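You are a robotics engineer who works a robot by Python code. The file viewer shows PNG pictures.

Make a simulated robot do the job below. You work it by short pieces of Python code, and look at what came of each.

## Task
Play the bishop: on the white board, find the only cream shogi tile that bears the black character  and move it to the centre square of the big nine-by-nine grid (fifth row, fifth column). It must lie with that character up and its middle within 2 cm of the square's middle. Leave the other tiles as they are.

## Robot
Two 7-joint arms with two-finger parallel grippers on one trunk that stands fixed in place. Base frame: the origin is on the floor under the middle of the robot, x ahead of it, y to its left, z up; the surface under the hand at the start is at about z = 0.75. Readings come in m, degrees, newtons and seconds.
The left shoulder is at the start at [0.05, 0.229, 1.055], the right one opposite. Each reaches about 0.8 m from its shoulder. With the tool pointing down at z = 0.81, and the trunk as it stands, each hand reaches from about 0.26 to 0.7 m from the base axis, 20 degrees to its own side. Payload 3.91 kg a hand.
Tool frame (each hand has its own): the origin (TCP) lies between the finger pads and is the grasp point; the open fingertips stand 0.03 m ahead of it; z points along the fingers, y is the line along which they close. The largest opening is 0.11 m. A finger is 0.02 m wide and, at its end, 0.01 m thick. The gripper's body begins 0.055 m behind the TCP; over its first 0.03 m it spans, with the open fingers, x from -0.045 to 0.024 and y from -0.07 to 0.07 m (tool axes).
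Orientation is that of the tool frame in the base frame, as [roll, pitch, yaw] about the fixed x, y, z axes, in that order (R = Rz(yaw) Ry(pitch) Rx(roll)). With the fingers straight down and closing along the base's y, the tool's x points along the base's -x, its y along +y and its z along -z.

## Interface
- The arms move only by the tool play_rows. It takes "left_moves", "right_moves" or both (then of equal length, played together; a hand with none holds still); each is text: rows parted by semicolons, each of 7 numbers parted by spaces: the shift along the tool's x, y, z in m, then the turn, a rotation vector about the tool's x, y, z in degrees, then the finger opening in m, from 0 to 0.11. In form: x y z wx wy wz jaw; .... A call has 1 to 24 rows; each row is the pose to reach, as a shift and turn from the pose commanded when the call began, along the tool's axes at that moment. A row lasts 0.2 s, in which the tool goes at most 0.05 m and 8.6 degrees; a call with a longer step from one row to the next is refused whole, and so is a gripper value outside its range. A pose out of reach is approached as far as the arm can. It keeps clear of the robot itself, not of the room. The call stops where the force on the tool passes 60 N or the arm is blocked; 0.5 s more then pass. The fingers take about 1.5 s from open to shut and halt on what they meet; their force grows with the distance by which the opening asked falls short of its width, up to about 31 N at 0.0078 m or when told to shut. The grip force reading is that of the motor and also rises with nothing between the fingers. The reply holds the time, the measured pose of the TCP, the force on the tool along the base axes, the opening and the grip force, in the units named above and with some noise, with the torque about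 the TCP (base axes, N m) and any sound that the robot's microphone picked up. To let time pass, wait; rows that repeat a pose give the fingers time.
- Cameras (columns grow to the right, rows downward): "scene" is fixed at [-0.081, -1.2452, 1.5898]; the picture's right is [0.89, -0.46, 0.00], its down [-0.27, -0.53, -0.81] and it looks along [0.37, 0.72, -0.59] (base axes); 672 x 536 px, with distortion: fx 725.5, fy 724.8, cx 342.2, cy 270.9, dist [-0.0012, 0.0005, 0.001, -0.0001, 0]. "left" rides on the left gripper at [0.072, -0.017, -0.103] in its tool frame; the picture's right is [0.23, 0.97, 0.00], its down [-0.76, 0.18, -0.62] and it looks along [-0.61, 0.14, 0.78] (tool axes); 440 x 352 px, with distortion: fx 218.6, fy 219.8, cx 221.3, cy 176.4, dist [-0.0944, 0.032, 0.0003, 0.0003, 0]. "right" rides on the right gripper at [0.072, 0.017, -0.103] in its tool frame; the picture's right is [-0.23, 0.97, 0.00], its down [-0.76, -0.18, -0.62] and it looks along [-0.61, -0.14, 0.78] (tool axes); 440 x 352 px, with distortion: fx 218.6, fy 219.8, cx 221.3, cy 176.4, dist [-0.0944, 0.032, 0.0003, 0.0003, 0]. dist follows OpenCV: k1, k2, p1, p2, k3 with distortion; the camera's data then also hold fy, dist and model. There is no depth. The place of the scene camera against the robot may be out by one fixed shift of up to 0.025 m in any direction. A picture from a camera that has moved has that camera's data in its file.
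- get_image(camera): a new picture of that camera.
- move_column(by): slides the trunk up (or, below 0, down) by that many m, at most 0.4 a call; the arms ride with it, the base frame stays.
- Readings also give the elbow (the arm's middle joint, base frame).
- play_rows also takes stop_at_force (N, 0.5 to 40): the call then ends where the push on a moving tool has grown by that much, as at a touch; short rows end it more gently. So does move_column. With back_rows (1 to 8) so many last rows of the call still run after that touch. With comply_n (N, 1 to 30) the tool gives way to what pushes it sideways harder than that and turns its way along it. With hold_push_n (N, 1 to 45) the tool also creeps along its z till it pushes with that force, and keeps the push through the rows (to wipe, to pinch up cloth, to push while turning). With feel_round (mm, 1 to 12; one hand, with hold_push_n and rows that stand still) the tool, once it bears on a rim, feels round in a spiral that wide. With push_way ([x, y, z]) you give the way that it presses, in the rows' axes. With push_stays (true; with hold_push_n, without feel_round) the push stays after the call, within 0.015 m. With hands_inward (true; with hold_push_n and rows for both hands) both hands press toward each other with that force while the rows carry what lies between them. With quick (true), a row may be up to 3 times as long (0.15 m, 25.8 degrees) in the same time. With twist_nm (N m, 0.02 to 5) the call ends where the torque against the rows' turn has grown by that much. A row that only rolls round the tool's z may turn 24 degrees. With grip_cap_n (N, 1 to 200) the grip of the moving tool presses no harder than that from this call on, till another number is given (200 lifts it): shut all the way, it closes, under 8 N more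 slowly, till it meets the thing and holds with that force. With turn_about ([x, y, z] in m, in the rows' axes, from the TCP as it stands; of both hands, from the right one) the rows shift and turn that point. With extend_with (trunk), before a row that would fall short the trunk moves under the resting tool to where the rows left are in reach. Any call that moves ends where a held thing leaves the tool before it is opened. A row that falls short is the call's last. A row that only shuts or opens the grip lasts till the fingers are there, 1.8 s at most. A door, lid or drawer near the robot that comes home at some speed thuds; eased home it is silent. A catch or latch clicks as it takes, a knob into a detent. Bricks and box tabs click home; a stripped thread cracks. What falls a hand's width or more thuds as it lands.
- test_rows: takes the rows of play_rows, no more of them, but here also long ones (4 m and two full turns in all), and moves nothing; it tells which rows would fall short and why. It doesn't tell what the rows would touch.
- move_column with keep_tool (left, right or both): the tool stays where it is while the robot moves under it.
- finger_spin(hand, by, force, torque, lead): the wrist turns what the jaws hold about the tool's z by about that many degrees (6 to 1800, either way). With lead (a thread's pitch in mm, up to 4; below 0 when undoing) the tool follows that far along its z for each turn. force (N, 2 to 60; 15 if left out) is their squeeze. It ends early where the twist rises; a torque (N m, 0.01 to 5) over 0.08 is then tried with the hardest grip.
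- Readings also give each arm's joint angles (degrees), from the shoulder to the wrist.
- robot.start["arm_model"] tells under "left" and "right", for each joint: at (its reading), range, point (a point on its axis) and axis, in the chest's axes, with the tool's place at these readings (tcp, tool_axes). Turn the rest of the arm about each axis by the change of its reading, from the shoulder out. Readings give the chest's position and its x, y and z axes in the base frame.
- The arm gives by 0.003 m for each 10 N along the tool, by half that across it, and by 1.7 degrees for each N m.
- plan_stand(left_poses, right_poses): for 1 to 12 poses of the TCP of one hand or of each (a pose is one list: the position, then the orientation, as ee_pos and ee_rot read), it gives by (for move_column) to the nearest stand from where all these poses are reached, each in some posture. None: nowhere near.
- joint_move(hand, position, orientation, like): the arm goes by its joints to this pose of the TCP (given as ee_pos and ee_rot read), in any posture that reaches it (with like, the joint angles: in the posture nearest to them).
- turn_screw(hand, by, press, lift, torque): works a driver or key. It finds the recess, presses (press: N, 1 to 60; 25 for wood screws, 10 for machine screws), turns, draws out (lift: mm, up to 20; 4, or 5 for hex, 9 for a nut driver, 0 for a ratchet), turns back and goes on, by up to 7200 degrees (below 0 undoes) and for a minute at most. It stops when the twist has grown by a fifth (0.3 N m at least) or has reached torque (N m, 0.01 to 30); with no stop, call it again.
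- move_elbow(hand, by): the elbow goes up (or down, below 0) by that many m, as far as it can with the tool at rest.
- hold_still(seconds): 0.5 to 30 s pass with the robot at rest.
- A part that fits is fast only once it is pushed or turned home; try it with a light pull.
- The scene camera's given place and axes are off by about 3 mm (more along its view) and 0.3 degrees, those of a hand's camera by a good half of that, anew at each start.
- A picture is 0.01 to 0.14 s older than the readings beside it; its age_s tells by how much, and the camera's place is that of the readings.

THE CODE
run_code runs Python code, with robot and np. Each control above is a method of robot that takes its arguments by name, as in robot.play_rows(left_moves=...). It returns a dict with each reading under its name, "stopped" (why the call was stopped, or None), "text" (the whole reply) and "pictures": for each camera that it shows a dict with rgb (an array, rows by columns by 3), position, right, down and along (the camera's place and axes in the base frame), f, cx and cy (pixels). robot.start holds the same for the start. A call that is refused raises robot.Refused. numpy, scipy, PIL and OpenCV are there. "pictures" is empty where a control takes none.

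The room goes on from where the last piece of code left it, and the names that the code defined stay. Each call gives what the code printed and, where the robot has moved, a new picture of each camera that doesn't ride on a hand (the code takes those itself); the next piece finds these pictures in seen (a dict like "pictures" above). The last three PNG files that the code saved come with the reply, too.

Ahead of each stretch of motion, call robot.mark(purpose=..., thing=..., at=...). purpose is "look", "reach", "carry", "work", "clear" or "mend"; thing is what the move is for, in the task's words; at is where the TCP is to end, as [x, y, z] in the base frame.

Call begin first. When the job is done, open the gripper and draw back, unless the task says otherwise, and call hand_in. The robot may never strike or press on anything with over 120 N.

Request:
begin()

```text
The code runs in /workdir/runs/start0.
clock: 0.0
left_ee_pos: [0.4104, -0.0732, 1.1254]
left_ee_rot: [180.0, 0.0, -179.9]
left_contact_force: [-0.7, 1.0, 0.3]
left_moment: [0.01, 0.02, 0.05]
left_finger_gap: 0.1099
left_gripper_force: 0.0
left_joint angles: [114.7, -4.3, -72.4, 64.6, -72.8, 113.6, -103.6]
left_elbow: [0.3276, 0.1861, 1.1907]
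right_ee_pos: [0.3372, -0.4654, 1.006]
right_ee_rot: [-180.0, 0.0, -179.9]
right_contact_force: [0.8, 0.2, 0.0]
right_moment: [-0.03, 0.0, 0.0]
right_finger_gap: 0.1099
right_gripper_force: 0.2
right_joint angles: [6.7, 95.9, 15.2, 106.2, 102.3, -109.1, 18.7]
right_elbow: [0.0647, -0.5384, 1.0963]
trunk travel left (down, up): [-0.275, 0.228]
chest position: [0.0006, 0.0, 1.0551]
chest axes: [[1.0, 0.0002, 0.0], [-0.0002, 1.0, 0.0], [0.0, 0.0, 1.0]]
at 0 s; pictures: scene
```

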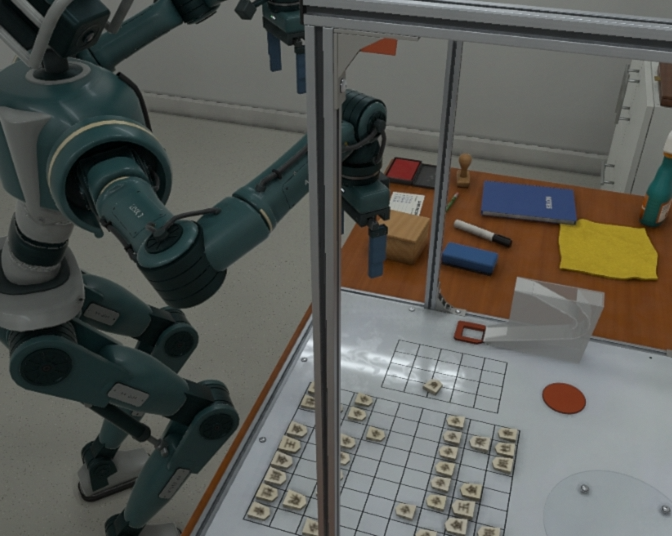

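```python
from PIL import Image
import cv2
print(robot.start.keys())
print(robot.start['arm_model'])
P={}
for c in ['scene','left','right']:
    r=robot.get_image(camera=c)
    p=r['pictures'][c]; P[c]=p
    print(c,{k:v for k,v in p.items() if k!='rgb'})
    im=Image.fromarray(p['rgb'])
    im.resize((im.width*2,im.height*2),Image.LANCZOS).save(f'{c}.png')
```

```text
dict_keys(['stopped', 'text', 'clock', 'left_ee_pos', 'left_ee_rot', 'left_contact_force', 'left_moment', 'left_finger_gap', 'left_gripper_force', 'left_joint angles', 'left_elbow', 'right_ee_pos', 'right_ee_rot', 'right_contact_force', 'right_moment', 'right_finger_gap', 'right_gripper_force', 'right_joint angles', 'right_elbow', 'trunk travel left (down, up)', 'chest position', 'chest axes', 'pictures', 'arm_model'])
{'left': {'at': [114.67, -4.29, -72.35, 64.57, -72.84, 113.61, -103.63], 'range': [[-66.0, 170.0], [-23.0, 147.0], [-147.0, 147.0], [2.0, 144.0], [-164.0, 164.0], [-115.0, 115.0], [-172.0, 172.0]], 'point': [[0.05, 0.1646, 0.0], [0.05, 0.229, 0.0], [0.1343, 0.222, 0.0387], [0.3271, 0.1868, 0.1339], [0.3659, 0.1081, 0.1778], [0.41, -0.0735, 0.2595], [0.41, -0.0735, 0.2045]], 'axis': [[0.0, -1.0, 0.0], [-0.4173, 0.0, 0.9088], [-0.9062, 0.0749, -0.4162], [0.3771, -0.3023, -0.8755], [-0.2162, 0.8904, -0.4006], [0.9718, 0.236, 0.0], [0.0, 0.0001, 1.0]], 'slides': [False, False, False, False, False, False, False], 'tcp': [0.41, -0.0736, 0.0695], 'tool_axes': [[-1.0, -0.0003, 0.0], [-0.0003, 1.0, -0.0001], [0.0, -0.0001, -1.0]]}, 'right': {'at': [6.68, 95.93, 15.21, 106.17, 102.34, -109.15, 18.7], 'range': [[-66.0, 170.0], [-23.0, 147.0], [-147.0, 147.0], [2.0, 144.0], [-164.0, 164.0], [-115.0, 115.0], [-172.0, 172.0]], 'point': [[0.05, -0.1646, 0.0], [0.05, -0.229, 0.0], [0.0489, -0.3215, 0.0095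], [0.0648, -0.5368, 0.0392], [0.1557, -0.5267, 0.0748], [0.3382, -0.4648, 0.1417], [0.3382, -0.4648, 0.0867]], 'axis': [[0.0, -1.0, 0.0], [-0.9932, 0.0, -0.1163], [-0.012, -0.9946, 0.1026], [-0.3721, 0.0997, 0.9228], [0.8947, 0.303, 0.3281], [0.3208, -0.9472, 0.0], [0.0, 0.0, -1.0]], 'slides': [False, False, False, False, False, False, False], 'tcp': [0.3382, -0.4649, -0.0483], 'tool_axes': [[-1.0, -0.0001, 0.0], [-0.0001, 1.0, 0.0], [0.0, 0.0, -1.0]]}}
scene {'position': array([-0.081 , -1.2452,  1.5898]), 'right': array([ 0.8891, -0.4576,  0.    ]), 'down': array([-0.2708, -0.5262, -0.8061]), 'along': array([ 0.3689,  0.7167, -0.5918]), 'f': 725.5, 'cx': 342.2, 'cy': 270.9, 'fy': 724.8, 'dist': array([-0.0012,  0.0005,  0.001 , -0.0001,  0.    ]), 'model': 'radial', 'age_s': 0.054}
left {'position': array([ 0.338 , -0.0895,  1.2265]), 'right': array([-2.262e-01,  9.740e-01, -7.000e-04]), 'down': array([0.7605, 0.1772, 0.6248]), 'along': array([ 0.6088,  0.1408, -0.7809]), 'f': 218.6, 'cx': 221.3, 'cy': 176.4, 'fy': 219.8, 'dist': array([-0.0944,  0.032 ,  0.0003,  0.0003,  0.    ]), 'model': 'radial', 'age_s': 0.052}
right {'position': array([ 0.2664, -0.4477,  1.1099]), 'right': array([ 2.263e-01,  9.740e-01, -6.000e-04]), 'down': array([ 0.7616, -0.1765,  0.6235]), 'along': array([ 0.6072, -0.1416, -0.7818]), 'f': 218.6, 'cx': 221.3, 'cy': 176.4, 'fy': 219.8, 'dist': array([-0.0944,  0.032 ,  0.0003,  0.0003,  0.    ]), 'model': 'radial', 'age_s': 0.044}
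at 0 s; pictures: scene.png, left.png, right.png
```

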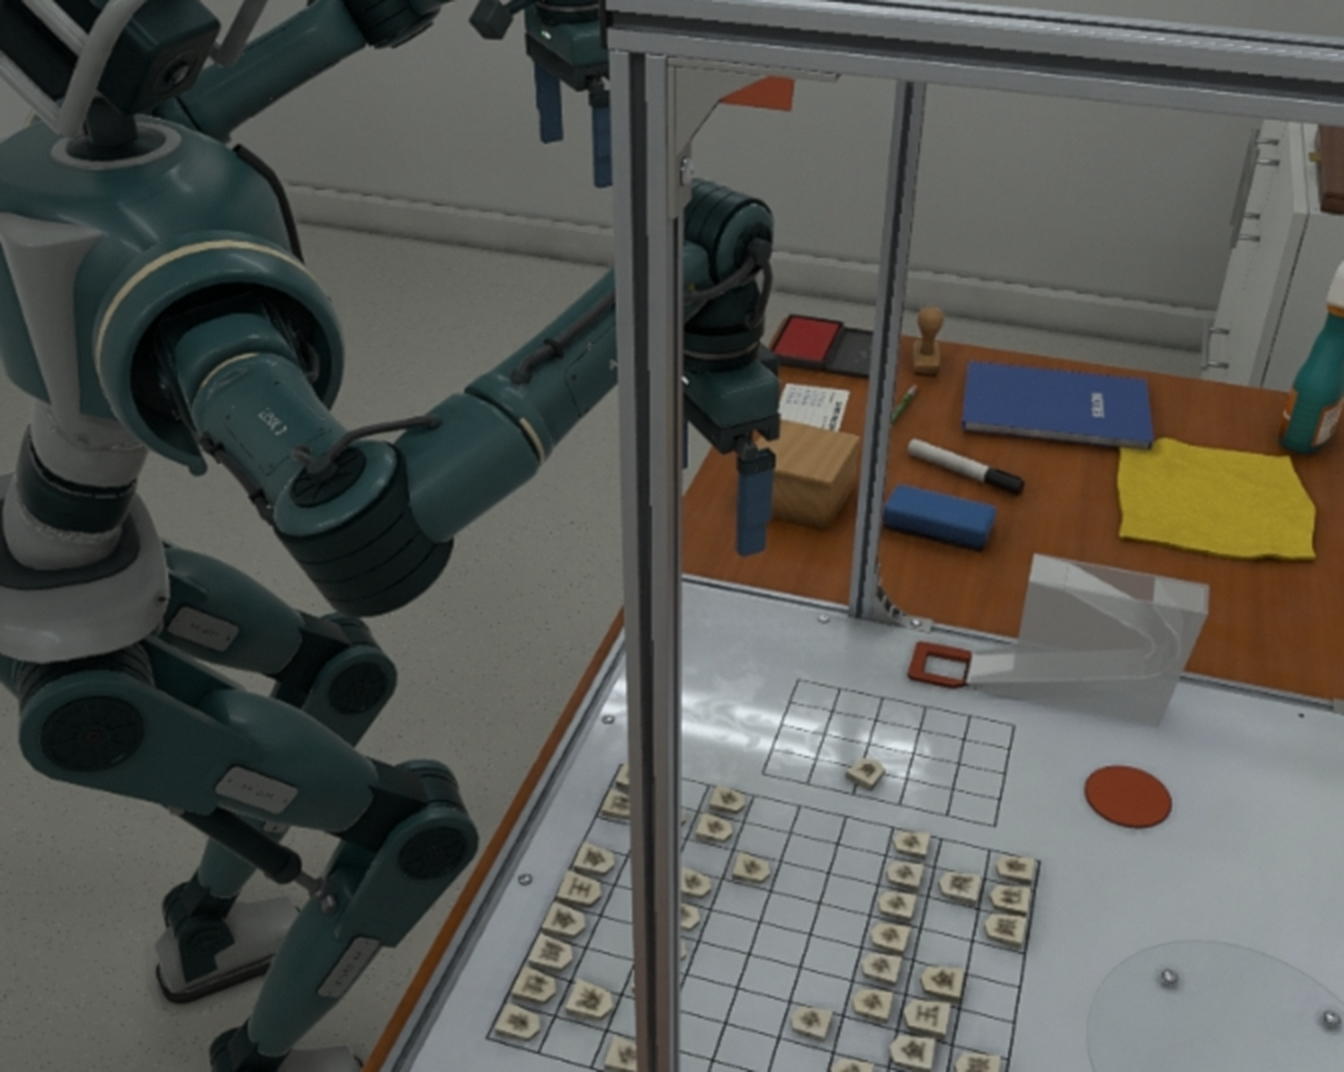

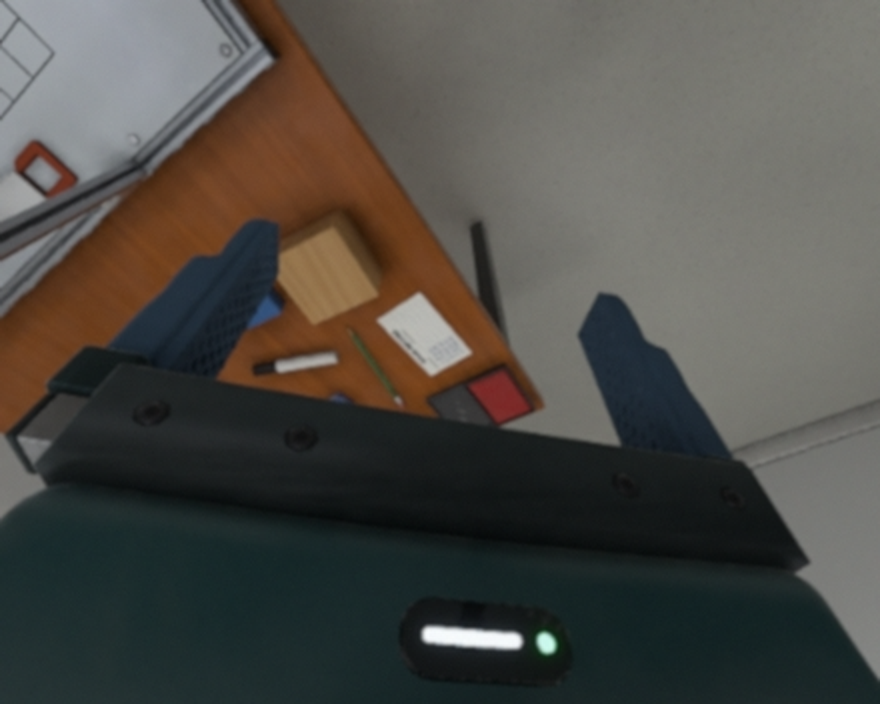

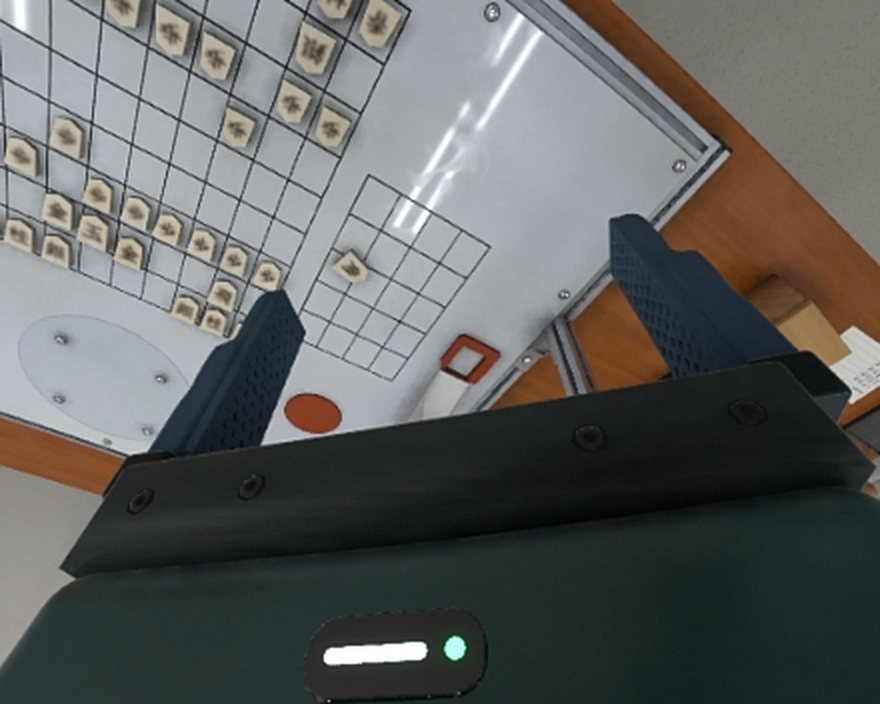

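```python
def proj(p,X):
    X=np.asarray(X,float); d=X-p['position']
    x=d@p['right']; y=d@p['down']; z=d@p['along']
    x=x/z;y=y/z;k1,k2,p1,p2,k3=p['dist'];r2=x*x+y*y
    s=1+k1*r2+k2*r2**2+k3*r2**3
    xd=x*s+2*p1*x*y+p2*(r2+2*x*x); yd=y*s+p1*(r2+2*y*y)+2*p2*x*y
    return np.stack([p['f']*xd+p['cx'],p['fy']*yd+p['cy']],-1)
def ray(p,u,v):
    K=np.array([[p['f'],0,p['cx']],[0,p['fy'],p['cy']],[0,0,1]])
    q=cv2.undistortPointsIter(np.array([[[u,v]]],float),K,np.array(p['dist']),None,None,(3,100,1e-9))[0,0]
    d=q[0]*p['right']+q[1]*p['down']+p['along']; return d/np.linalg.norm(d)
def hit(p,u,v,z):
    d=ray(p,u,v); return p['position']+d*(z-p['position'][2])/d[2]
def top(p,z,x0,x1,y0,y1,res=0.0007,grid=0.05):
    # rows: x decreasing, cols: y decreasing
    xs=np.arange(x1,x0,-res); ys=np.arange(y1,y0,-res)
    X,Y=np.meshgrid(xs,ys,indexing='ij')
    uv=proj(p,np.stack([X,Y,np.full_like(X,z)],-1)).astype(np.float32)
    im=cv2.remap(p['rgb'],uv[...,0],uv[...,1],cv2.INTER_CUBIC)
    if grid:
        for x in np.arange(np.ceil(x0/grid)*grid,x1,grid):
            r=int((x1-x)/res); cv2.line(im,(0,r),(10,r),(255,255,0),1); cv2.putText(im,f'{x:.2f}',(12,r+4),0,0.4,(255,255,0),1)
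        for y in np.arange(np.ceil(y0/grid)*grid,y1,grid):
            c=int((y1-y)/res); cv2.line(im,(c,0),(c,10),(255,255,0),1); cv2.putText(im,f'{y:.2f}',(c-18,22),0,0.4,(255,255,0),1)
    return im
Image.fromarray(top(P['scene'],0.75,0.0,0.8,-0.95,-0.05,0.0008)).save('a.png')
Image.fromarray(top(P['right'],0.75,0.0,0.8,-0.95,-0.05,0.0008)).save('b.png')
im=Image.fromarray(P['scene']['rgb']).crop((230,330,540,536)); im.resize((im.width*5,im.height*5),Image.LANCZOS).save('c.png')
```

```text
at 0 s; pictures: a.png, b.png, c.png
```

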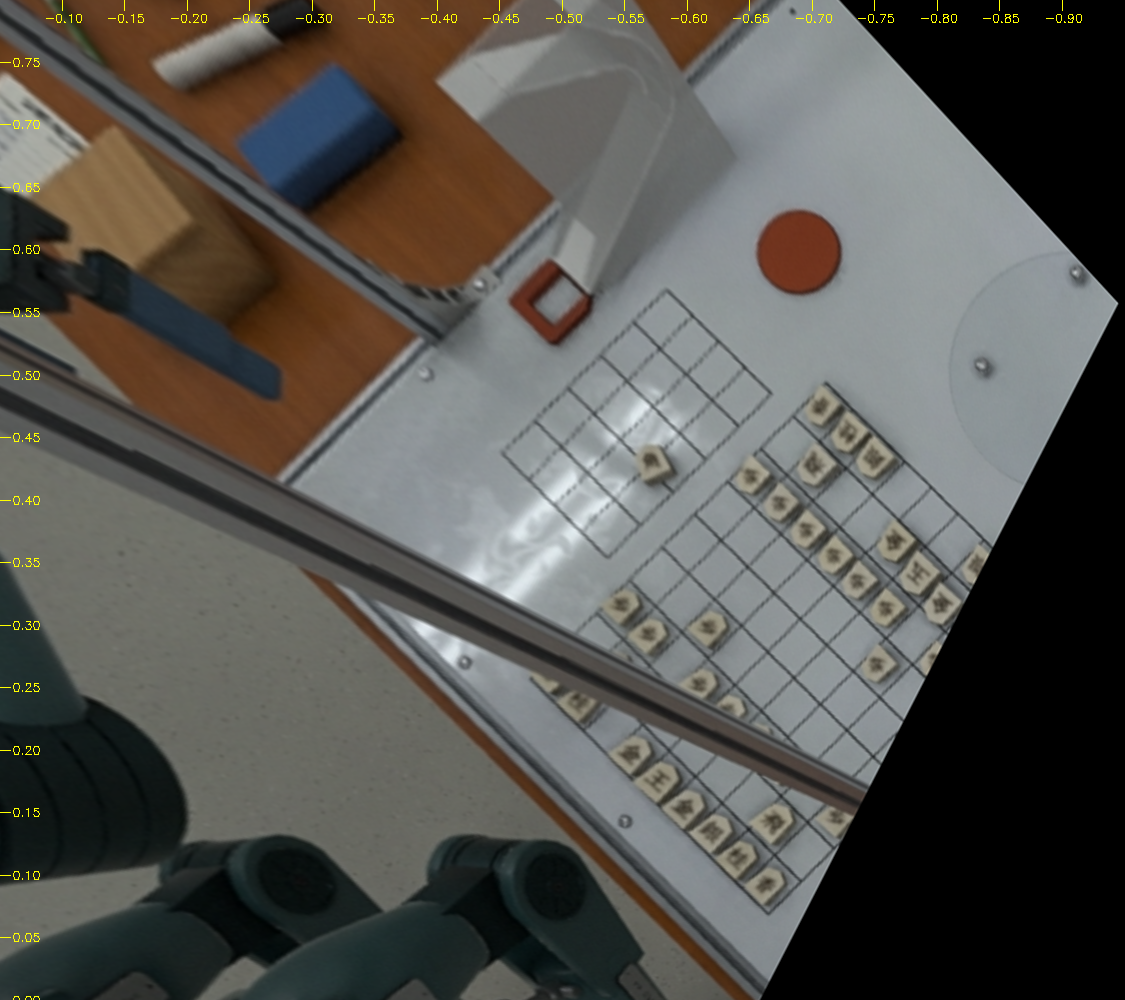

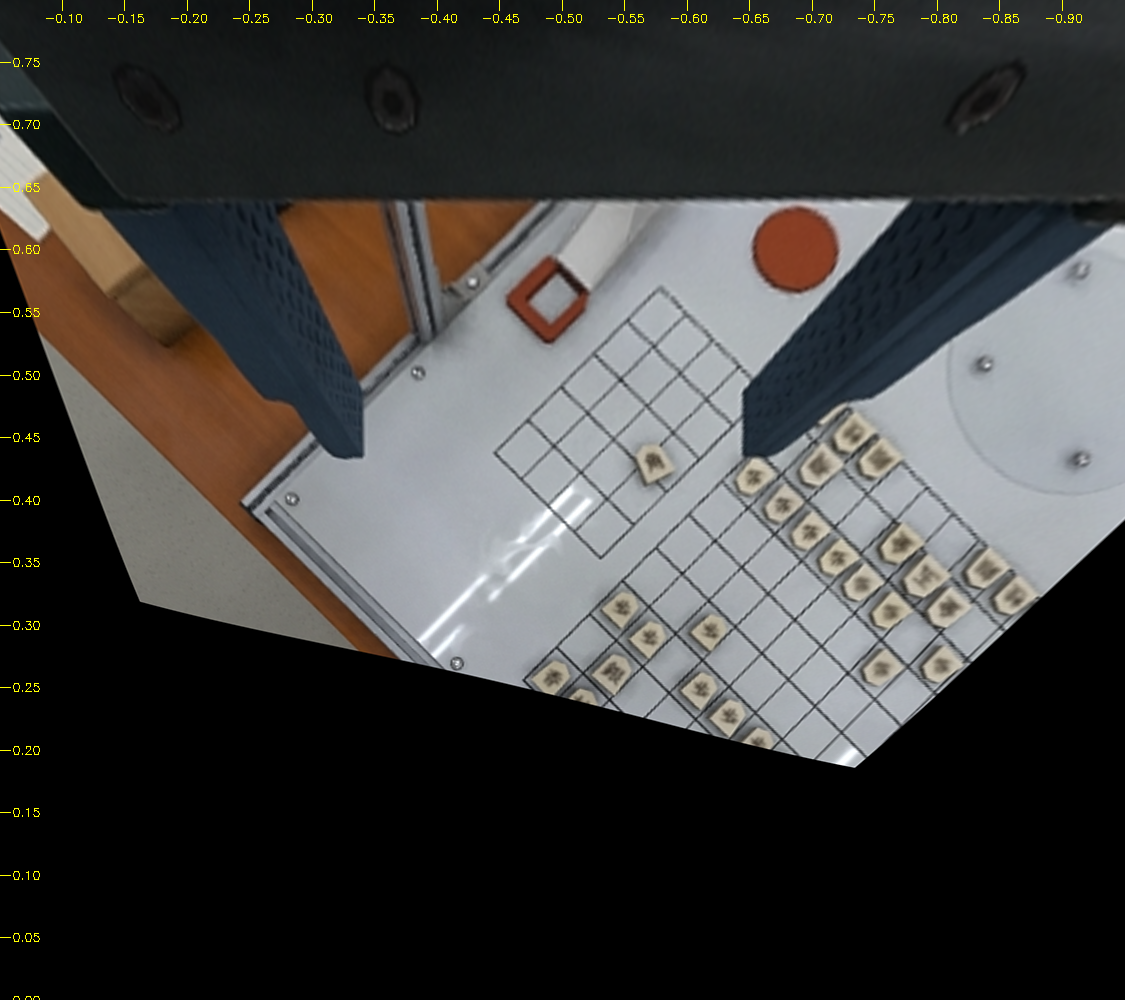

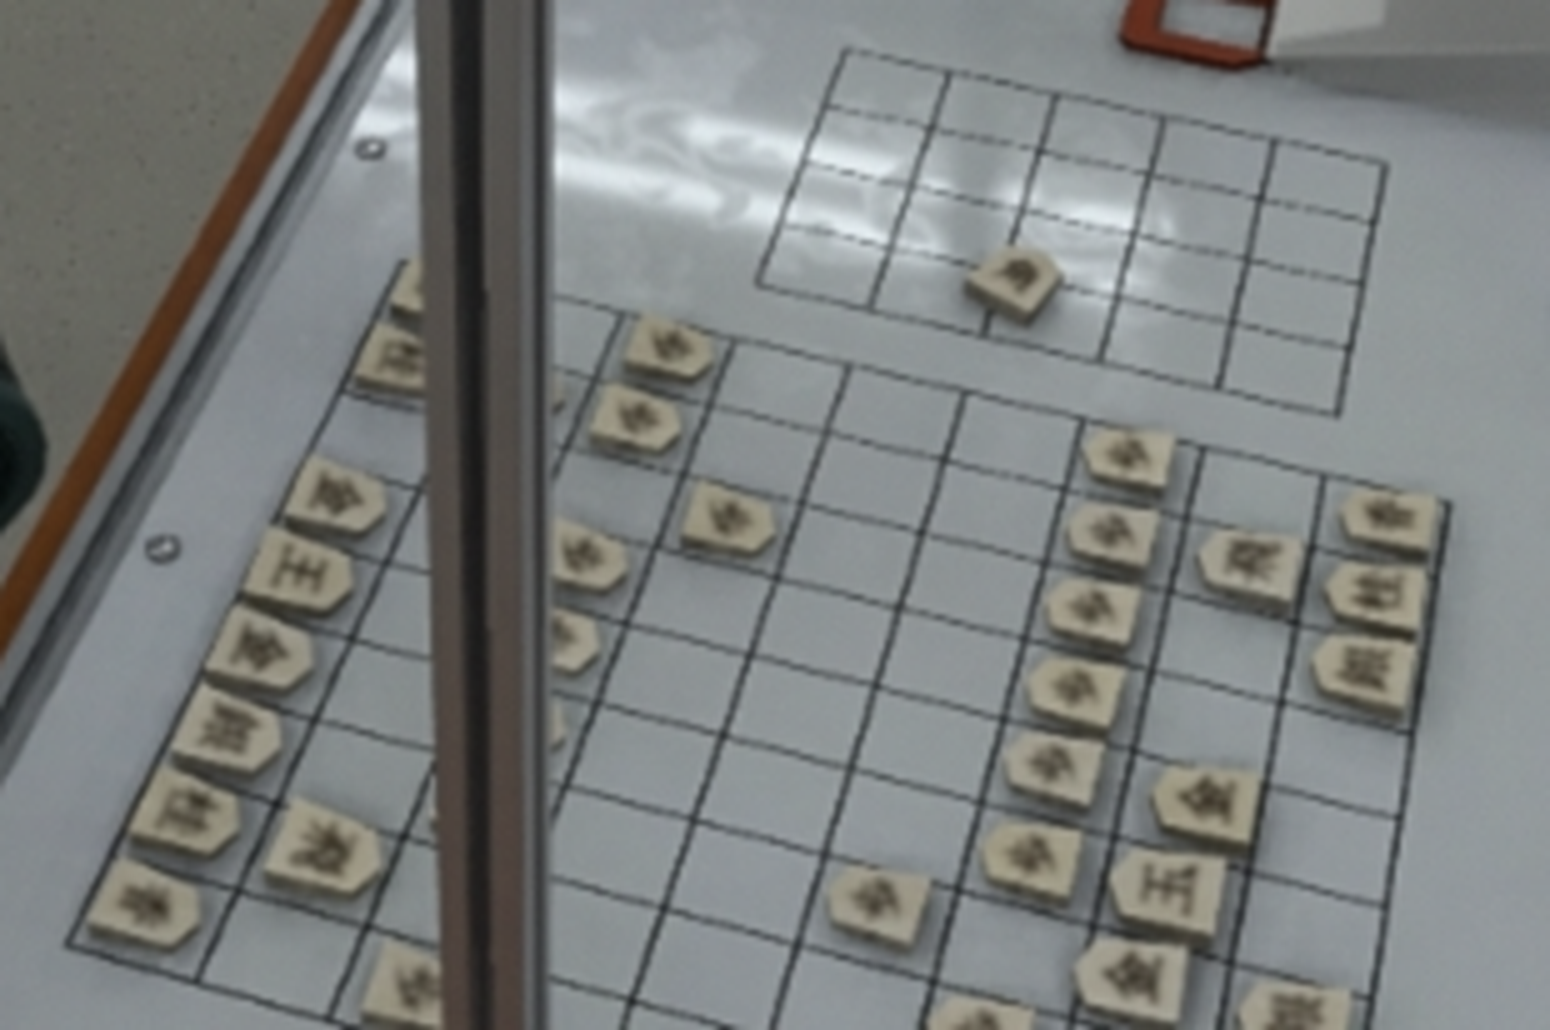

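```python
def avg(c,n=8):
    ps=[robot.get_image(camera=c)['pictures'][c] for _ in range(n)]
    p=dict(ps[-1]); p['rgb']=np.mean([q['rgb'].astype(float) for q in ps],0).round().astype(np.uint8)
    for k in ['position','right','down','along']: p[k]=np.mean([q[k] for q in ps],0)
    return p
S0=avg('scene'); R0=avg('right')
a=top(S0,0.758,0.39,0.47,-0.615,-0.535,0.00015,0.01); b=top(R0,0.758,0.39,0.47,-0.615,-0.535,0.00015,0.01)
Image.fromarray(np.hstack([a,b])).save('a.png')
Image.fromarray(top(S0,0.75,0.05,0.52,-0.92,-0.45,0.0004)).save('b.png')
Image.fromarray(top(R0,0.75,0.05,0.52,-0.92,-0.45,0.0004)).save('c.png')
```

```text
at 0 s; pictures: a.png, b.png, c.png
```

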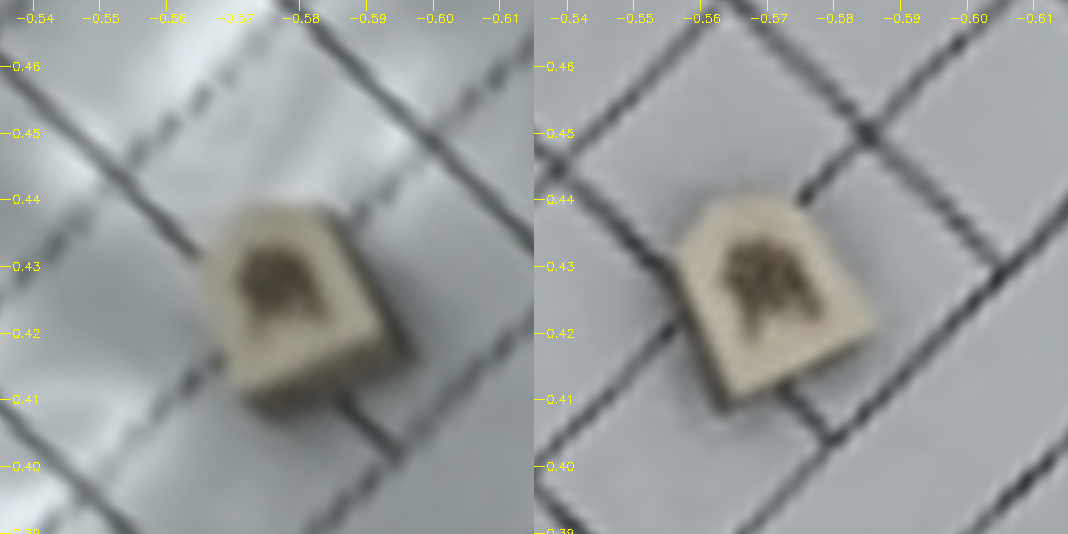

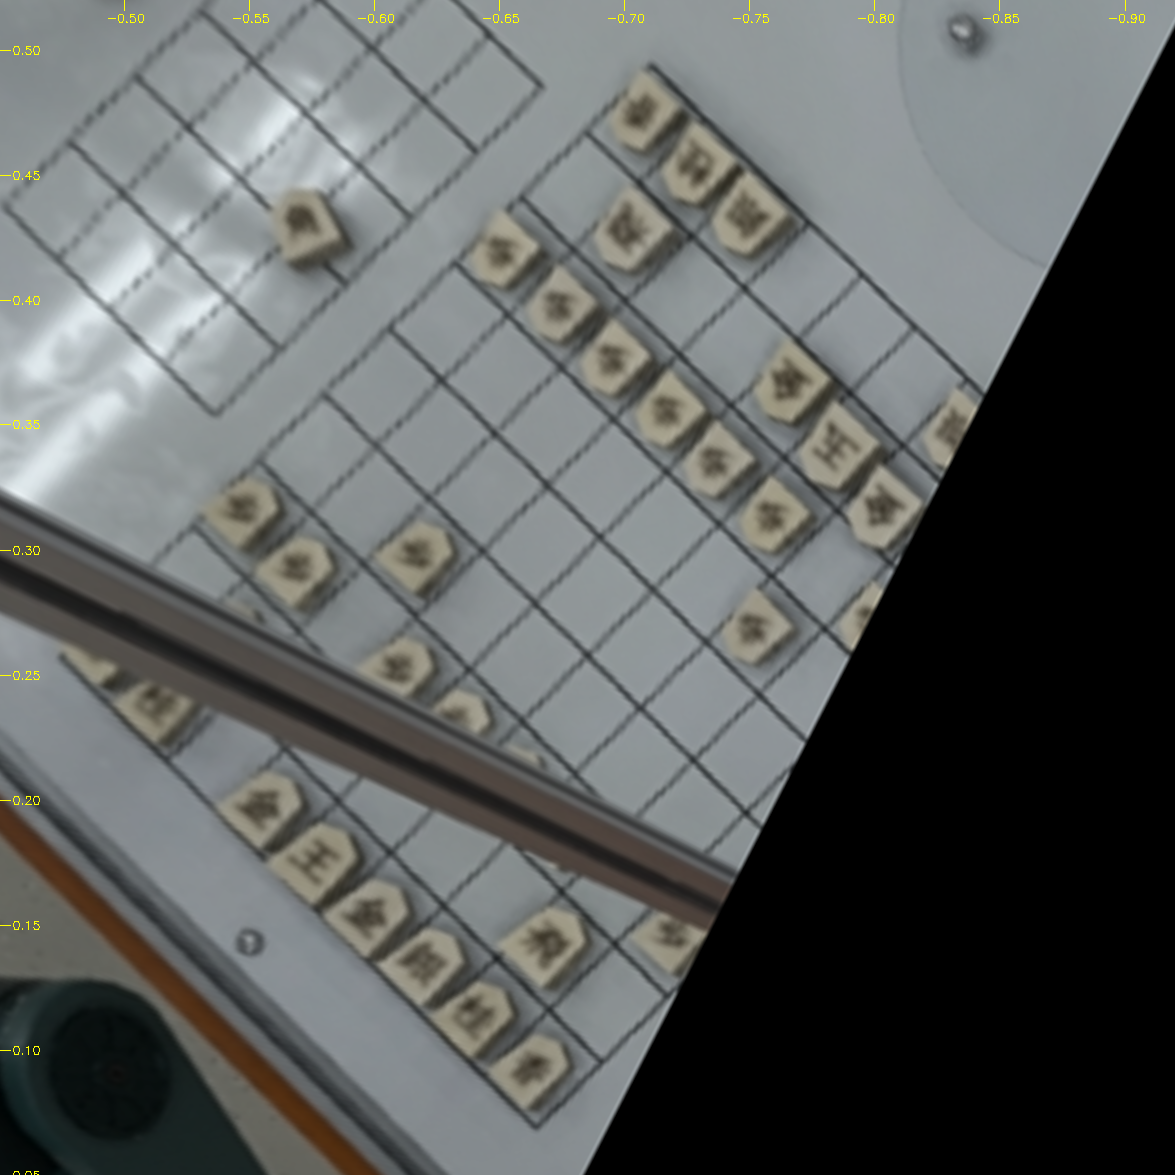

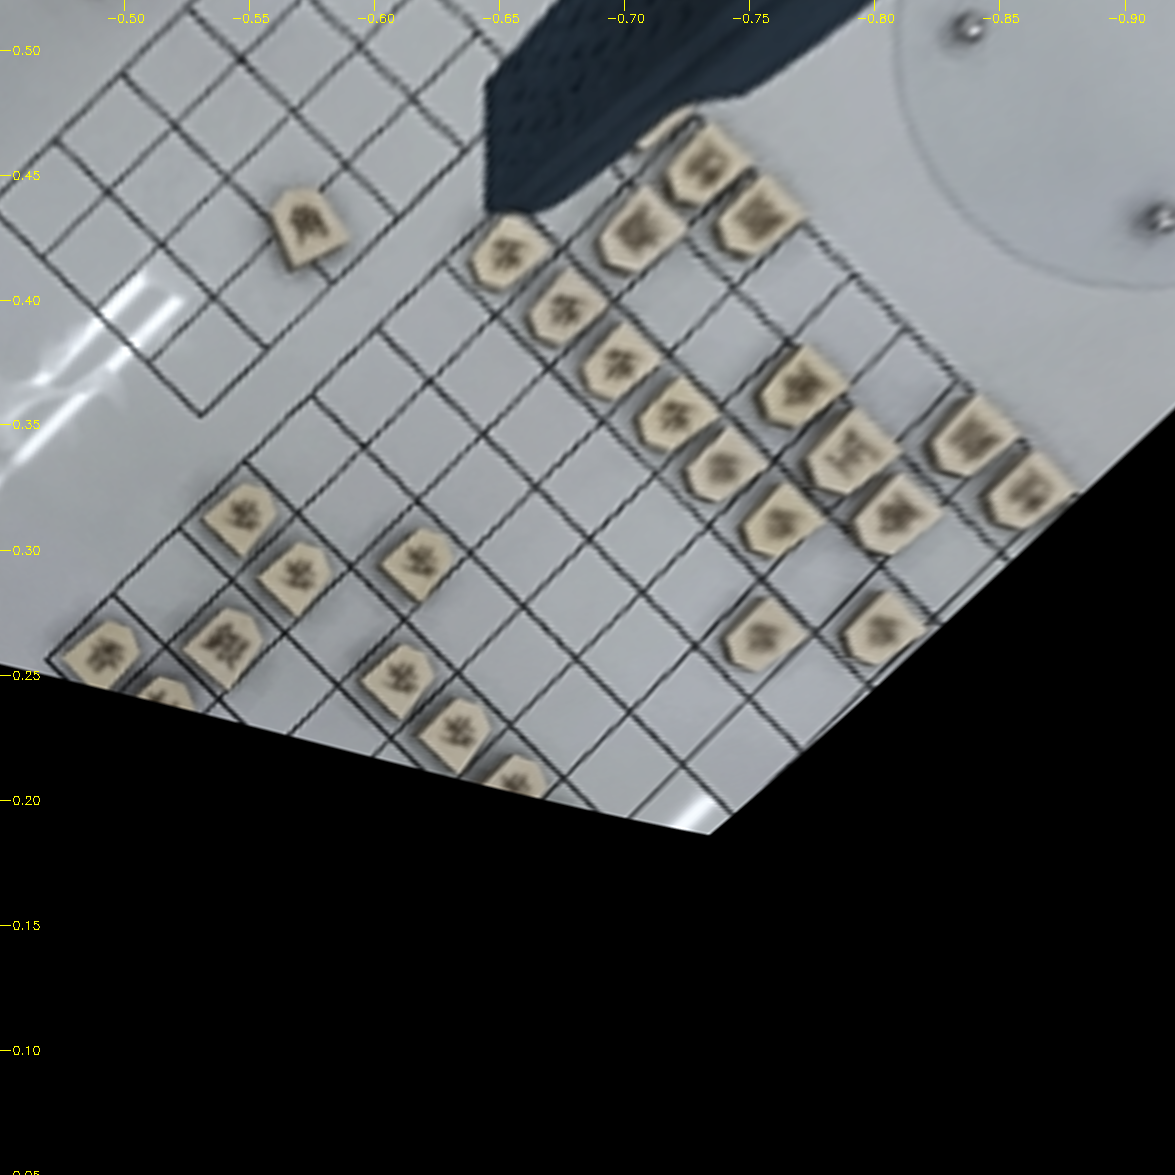

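```python
from scipy.spatial.transform import Rotation as Rot
def Rm(e): return Rot.from_euler('xyz',e,degrees=True)
def down(h): return Rm([180,0,180+h])
cmd={'p':np.array(robot.start['right_ee_pos']),'R':Rm(robot.start['right_ee_rot']),'j':0.11}
def rows_of(poses):
    out=[]
    for p,R,j in poses:
        d=cmd['R'].inv().apply(np.array(p)-cmd['p']); w=(cmd['R'].inv()*R).as_rotvec(degrees=True)
        out.append(' '.join(f'{v:.5f}' for v in [*d,*w,j]))
    return '; '.join(out)
def line(p,R,j,n,bez=None):
    w=(cmd['R'].inv()*R).as_rotvec(); p=np.array(p); o=[]
    for i in range(1,n+1):
        t=i/n; s=t*t*(3-2*t)
        if bez is None: q=cmd['p']+(p-cmd['p'])*s
        else: q=(1-s)**2*cmd['p']+2*s*(1-s)*np.array(bez)+s*s*p
        o.append((q,cmd['R']*Rot.from_rotvec(w*s),cmd['j']+(j-cmd['j'])*t))
    return o
def show(r):
    for k in ['stopped','clock','right_ee_pos','right_ee_rot','right_contact_force','right_moment','right_finger_gap','right_gripper_force','right_joint angles','right_elbow','chest position']: print(k,r.get(k))
def play(poses,**kw):
    r=robot.play_rows(right_moves=rows_of(poses),**kw)
    if r['stopped'] is None: cmd.update(p=np.array(poses[-1][0]),R=poses[-1][1],j=poses[-1][2])
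    else: print(r['text'])
    show(r); return r
goal=[0.426,-0.570,0.83]
path=line(goal,down(24),0.05,10,bez=[0.41,-0.55,0.93])
t=robot.test_rows(right_moves=rows_of(path)); print(t['text'])
t2=robot.test_rows(right_moves=rows_of([(goal,down(24),0.05),([0.426,-0.570,0.78],down(24),0.05),([0.426,-0.570,0.83],down(24),0.05),([0.281,-0.684,0.83],down(-45),0.05),([0.281,-0.684,0.78],down(-45),0.05)])); print(t2['text'])
```

```text
every row is in reach
every row is in reach
at 0 s; pictures: scene
```

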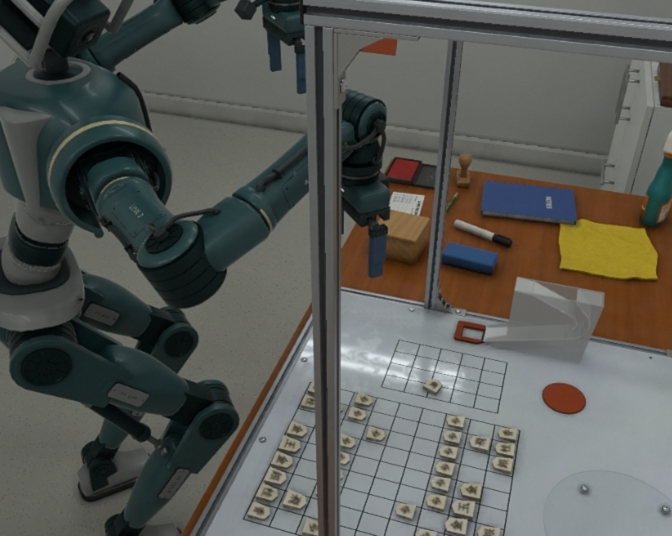

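```python
robot.mark(purpose='reach',thing='cream shogi tile with the bishop character',at=goal)
r=play(path)
R1=avg('right'); print({k:v for k,v in R1.items() if k!='rgb'})
im=Image.fromarray(R1['rgb']); im.resize((im.width*3,im.height*3),Image.LANCZOS).save('a.png')
Image.fromarray(top(R1,0.758,0.39,0.47,-0.615,-0.535,0.0001,0.01)).save('b.png')
Image.fromarray(top(R1,0.75,0.25,0.6,-0.8,-0.42,0.0004)).save('c.png')
```

```text
stopped None
clock 2.6
right_ee_pos [0.427, -0.5689, 0.831]
right_ee_rot [-179.9, 0.0, -156.0]
right_contact_force [0.7, -0.1, -0.5]
right_moment [0.02, -0.01, 0.02]
right_finger_gap 0.0503
right_gripper_force 0.1
right_joint angles [-46.9, 111.2, 21.6, 74.6, 112.5, -68.5, -31.4]
right_elbow [0.1489, -0.5127, 1.1228]
chest position [0.0005, -0.0001, 1.0551]
{'position': array([ 0.3549, -0.5833,  0.934 ]), 'right': array([-0.1898,  0.9818, -0.0012]), 'down': array([0.7667, 0.149 , 0.6244]), 'along': array([ 0.6133,  0.1176, -0.7811]), 'f': 218.6, 'cx': 221.3, 'cy': 176.4, 'fy': 219.8, 'dist': array([-0.0944,  0.032 ,  0.0003,  0.0003,  0.    ]), 'model': 'radial', 'age_s': 0.034}
at 3 s; pictures: scene, a.png, b.png, c.png
```

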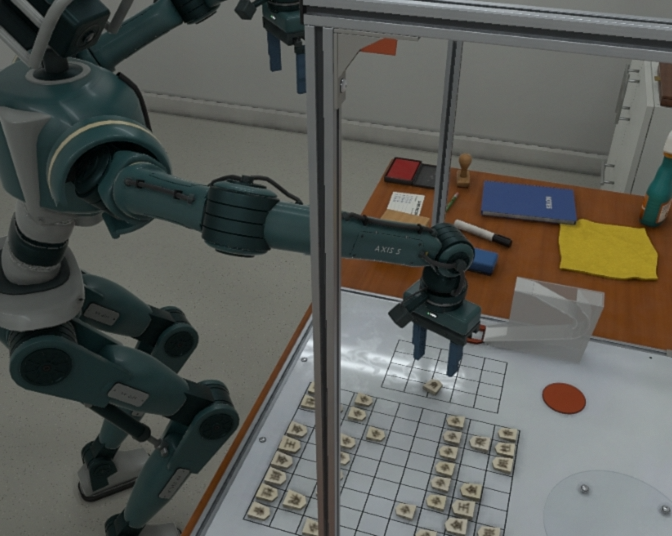

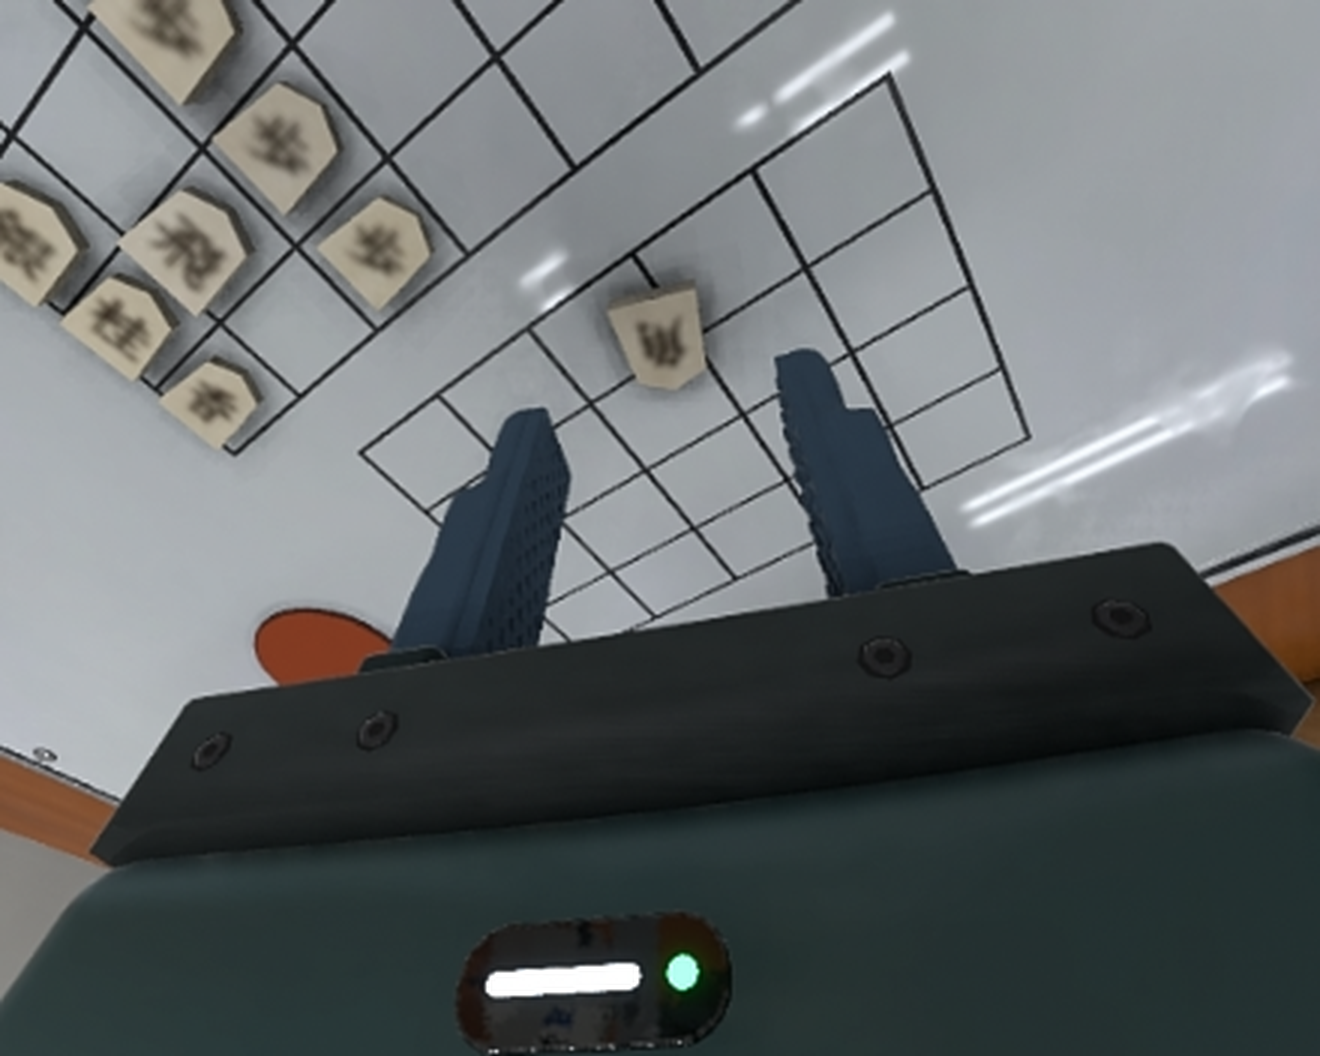

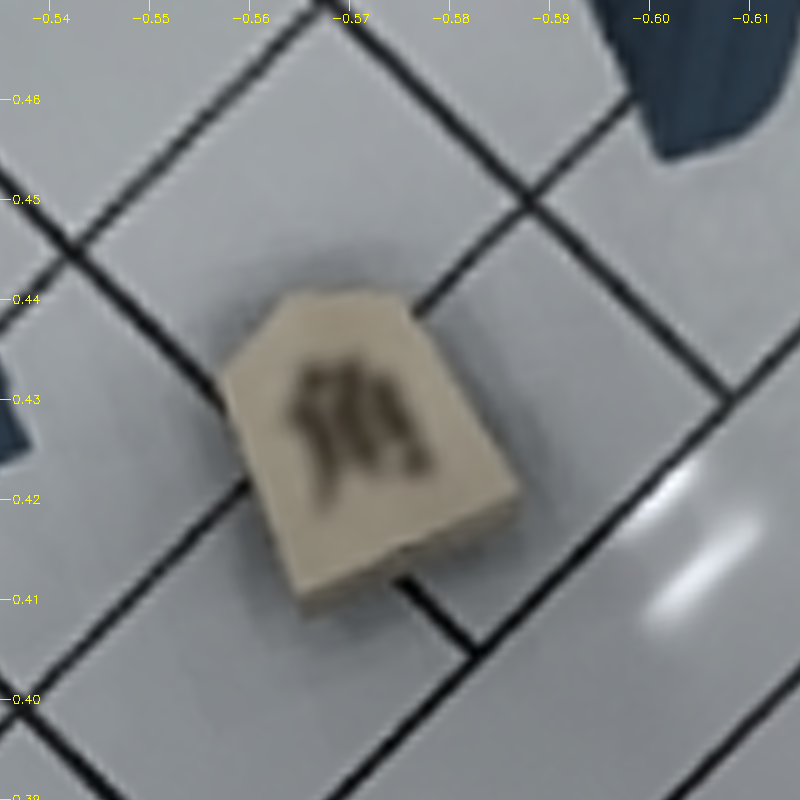

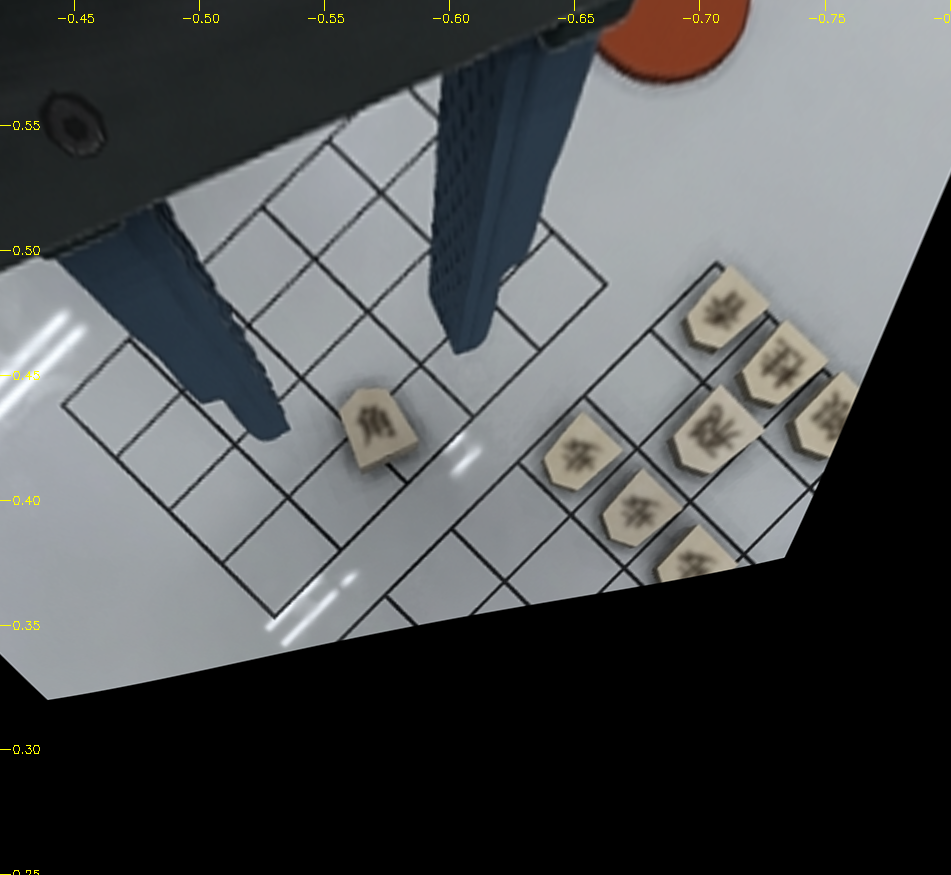

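```python
from scipy.optimize import least_squares, minimize
from scipy.ndimage import map_coordinates, gaussian_filter
def dark(p,s=0.7):
    g=p['rgb'].astype(float).mean(2); bg=cv2.morphologyEx(g.astype(np.float32),cv2.MORPH_CLOSE,np.ones((7,7)))
    sat=np.abs(p['rgb'][...,0].astype(float)-p['rgb'][...,2])
    d=(bg-g)/np.maximum(bg,1)*(bg>100)
    return gaussian_filter(d,s)
def gridpts(c,th,a,b,nu,nv,z):
    u=np.array([np.cos(th),np.sin(th)]); v=np.array([-u[1],u[0]]); L=[]
    for i in range(nu+1):
        for s in np.linspace(-nv/2,nv/2,nv*12): L.append(c+u*a*(i-nu/2)+v*b*s)
    for j in range(nv+1):
        for s in np.linspace(-nu/2,nu/2,nu*12): L.append(c+u*a*s+v*b*(j-nv/2))
    L=np.array(L); return np.c_[L,np.full(len(L),z)]
def fit(p,x0,nu,nv,z=0.75):
    x=np.array(x0,float)
    for s in [2,0.8]:
        D=dark(p,s)
        def f(x):
            X=gridpts(x[:2]/1000,np.radians(x[2]),x[3]/1000,x[4]/1000,nu,nv,z); uv=proj(p,X)
            d=X-p['position']; ok=(d@p['along'])/np.linalg.norm(d,axis=1)>0.55
            return -(map_coordinates(D,[uv[:,1],uv[:,0]],order=1)*ok).mean()
        x=minimize(f,x,method='Nelder-Mead',options=dict(initial_simplex=np.vstack([x,x+np.diag([1,1,.5,.2,.2])]),xatol=1e-3,fatol=1e-7)).x
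    return x.round(2),f(x)
for n,p in [('S0',S0),('R0',R0),('R1',R1)]:
    print(n,'small',fit(p,[462,-555 if n!='S0' else -560,-45,37.3,29.8],5,4),'big',fit(p,[281,-684 if n!='S0' else -688,-45,37.2,29.8],9,9))
for (u,v) in [(298,597),(520,488),(400,293),(290,293),(219,374)]:
    print(0.47-v*1e-4,-0.535-u*1e-4)
```

```text
S0 small (array([ 461.38, -559.2 ,  -44.86,   37.12,   29.5 ]), np.float64(-0.19411580337321646)) big (array([ 281.73, -687.09,  -44.82,   37.14,   29.73]), np.float64(-0.2042135854308249))
R0 small (array([ 462.  , -553.89,  -44.94,   37.39,   29.82]), np.float64(-0.23081690228262636)) big (array([ 280.32, -682.89,  -44.95,   37.38,   29.93]), np.float64(-0.2089027001274625))
R1 small (array([ 462.1 , -553.6 ,  -44.96,   37.53,   29.87]), np.float64(-0.3499621215254643)) big (array([ 280.03, -682.97,  -44.9 ,   37.52,   30.05]), np.float64(-0.076964196259037))
0.4103 -0.5648000000000001
0.42119999999999996 -0.5870000000000001
0.4407 -0.5750000000000001
0.4407 -0.5640000000000001
0.4326 -0.5569000000000001
at 3 s; pictures: none, as the robot has not moved
```

```python
rs=[robot.get_image(camera='right') for _ in range(8)]
print(rs[0].keys())
def meas(n=8):
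    rs=[robot.get_image(camera='right') for _ in range(n)]
    return np.mean([r['right_ee_pos'] for r in rs],0), Rot.concatenate([Rm(r['right_ee_rot']) for r in rs]).mean()
try:
    pm,Rme=meas(); print(pm,Rme.as_euler('xyz',degrees=True))
except Exception as e:
    print(e); pm=np.array(r['right_ee_pos']); Rme=Rm(r['right_ee_rot'])
im=cv2.resize(R1['rgb'],None,fx=6,fy=6,interpolation=cv2.INTER_CUBIC)
for sy in (-1,1):
    for x in (-0.01,0.01):
        for y in (0.025,0.035):
            for z in (0.03,):
                uv=proj(R1,pm+Rme.apply([x,sy*y,z])); cv2.circle(im,tuple(int(a) for a in (uv+0.5)*6),3,(255,0,0),-1)
Image.fromarray(im[450:1300,850:1950]).save('a.png')
```

```text
dict_keys(['stopped', 'text', 'taken', 'pictures'])
'right_ee_pos'
at 3 s; pictures: a.png
```

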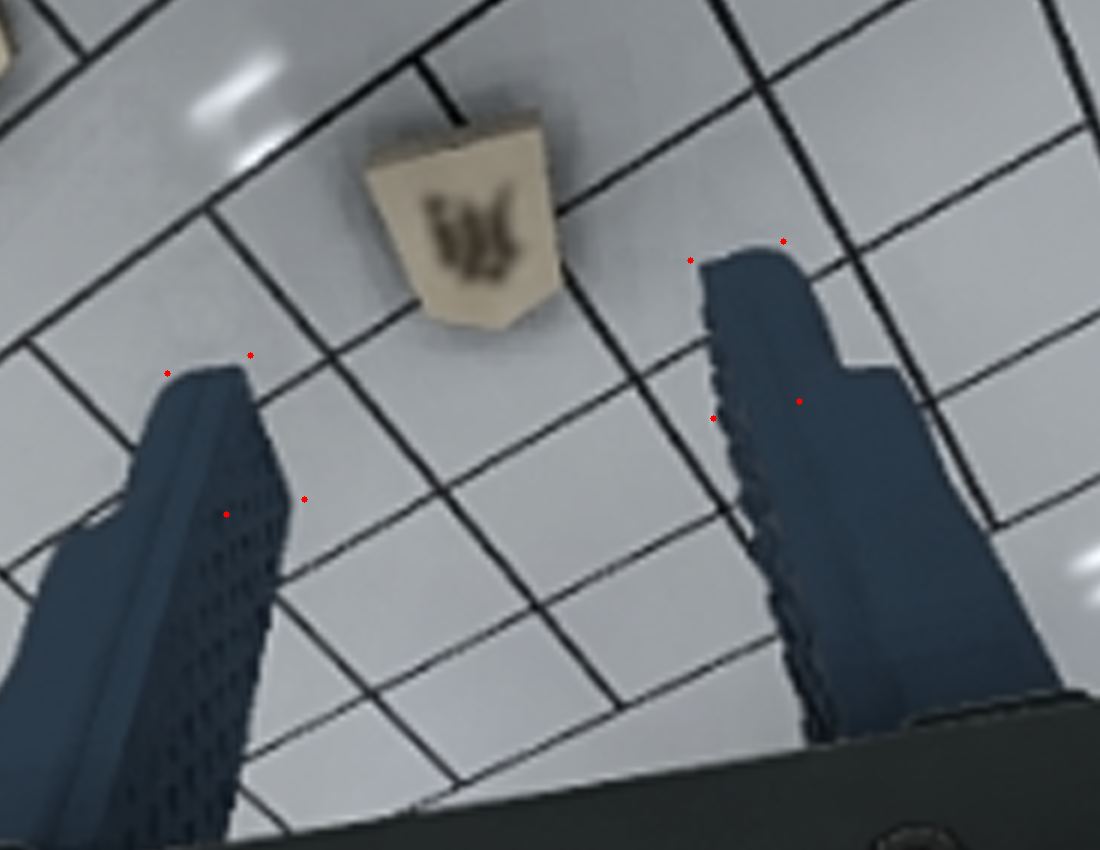

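```python
cmd['p']=np.array([0.4273,-0.5692,0.831])
g=[0.4252,-0.5712,0.7825]
robot.mark(purpose='reach',thing='cream shogi tile with the bishop character',at=g)
path=line(g,down(25.7),0.04,8,bez=[0.4252,-0.5712,0.81])
r=play(path,stop_at_force=4)
R2=avg('right',4)
im=Image.fromarray(R2['rgb']).crop((120,50,320,230)); im.resize((im.width*5,im.height*5),Image.LANCZOS).save('a.png')
Image.fromarray(top(R2,0.759,0.39,0.47,-0.615,-0.535,0.0001,0.01)).save('b.png')
print(fit(R2,[462,-554,-45,37.3,29.8],5,4))
```

```text
stopped None
clock 5.7
right_ee_pos [0.4241, -0.572, 0.7823]
right_ee_rot [180.0, 0.0, -154.6]
right_contact_force [-0.1, 1.1, -0.4]
right_moment [0.0, 0.01, 0.05]
right_finger_gap 0.0401
right_gripper_force 0.0
right_joint angles [-56.2, 112.0, 22.9, 73.0, 114.6, -61.3, -34.2]
right_elbow [0.16, -0.5136, 1.1085]
chest position [0.0006, 0.0, 1.0551]
(array([ 462.28, -554.13,  -44.93,   37.34,   29.75]), np.float64(-0.27326355519754525))
at 6 s; pictures: scene, a.png, b.png
```

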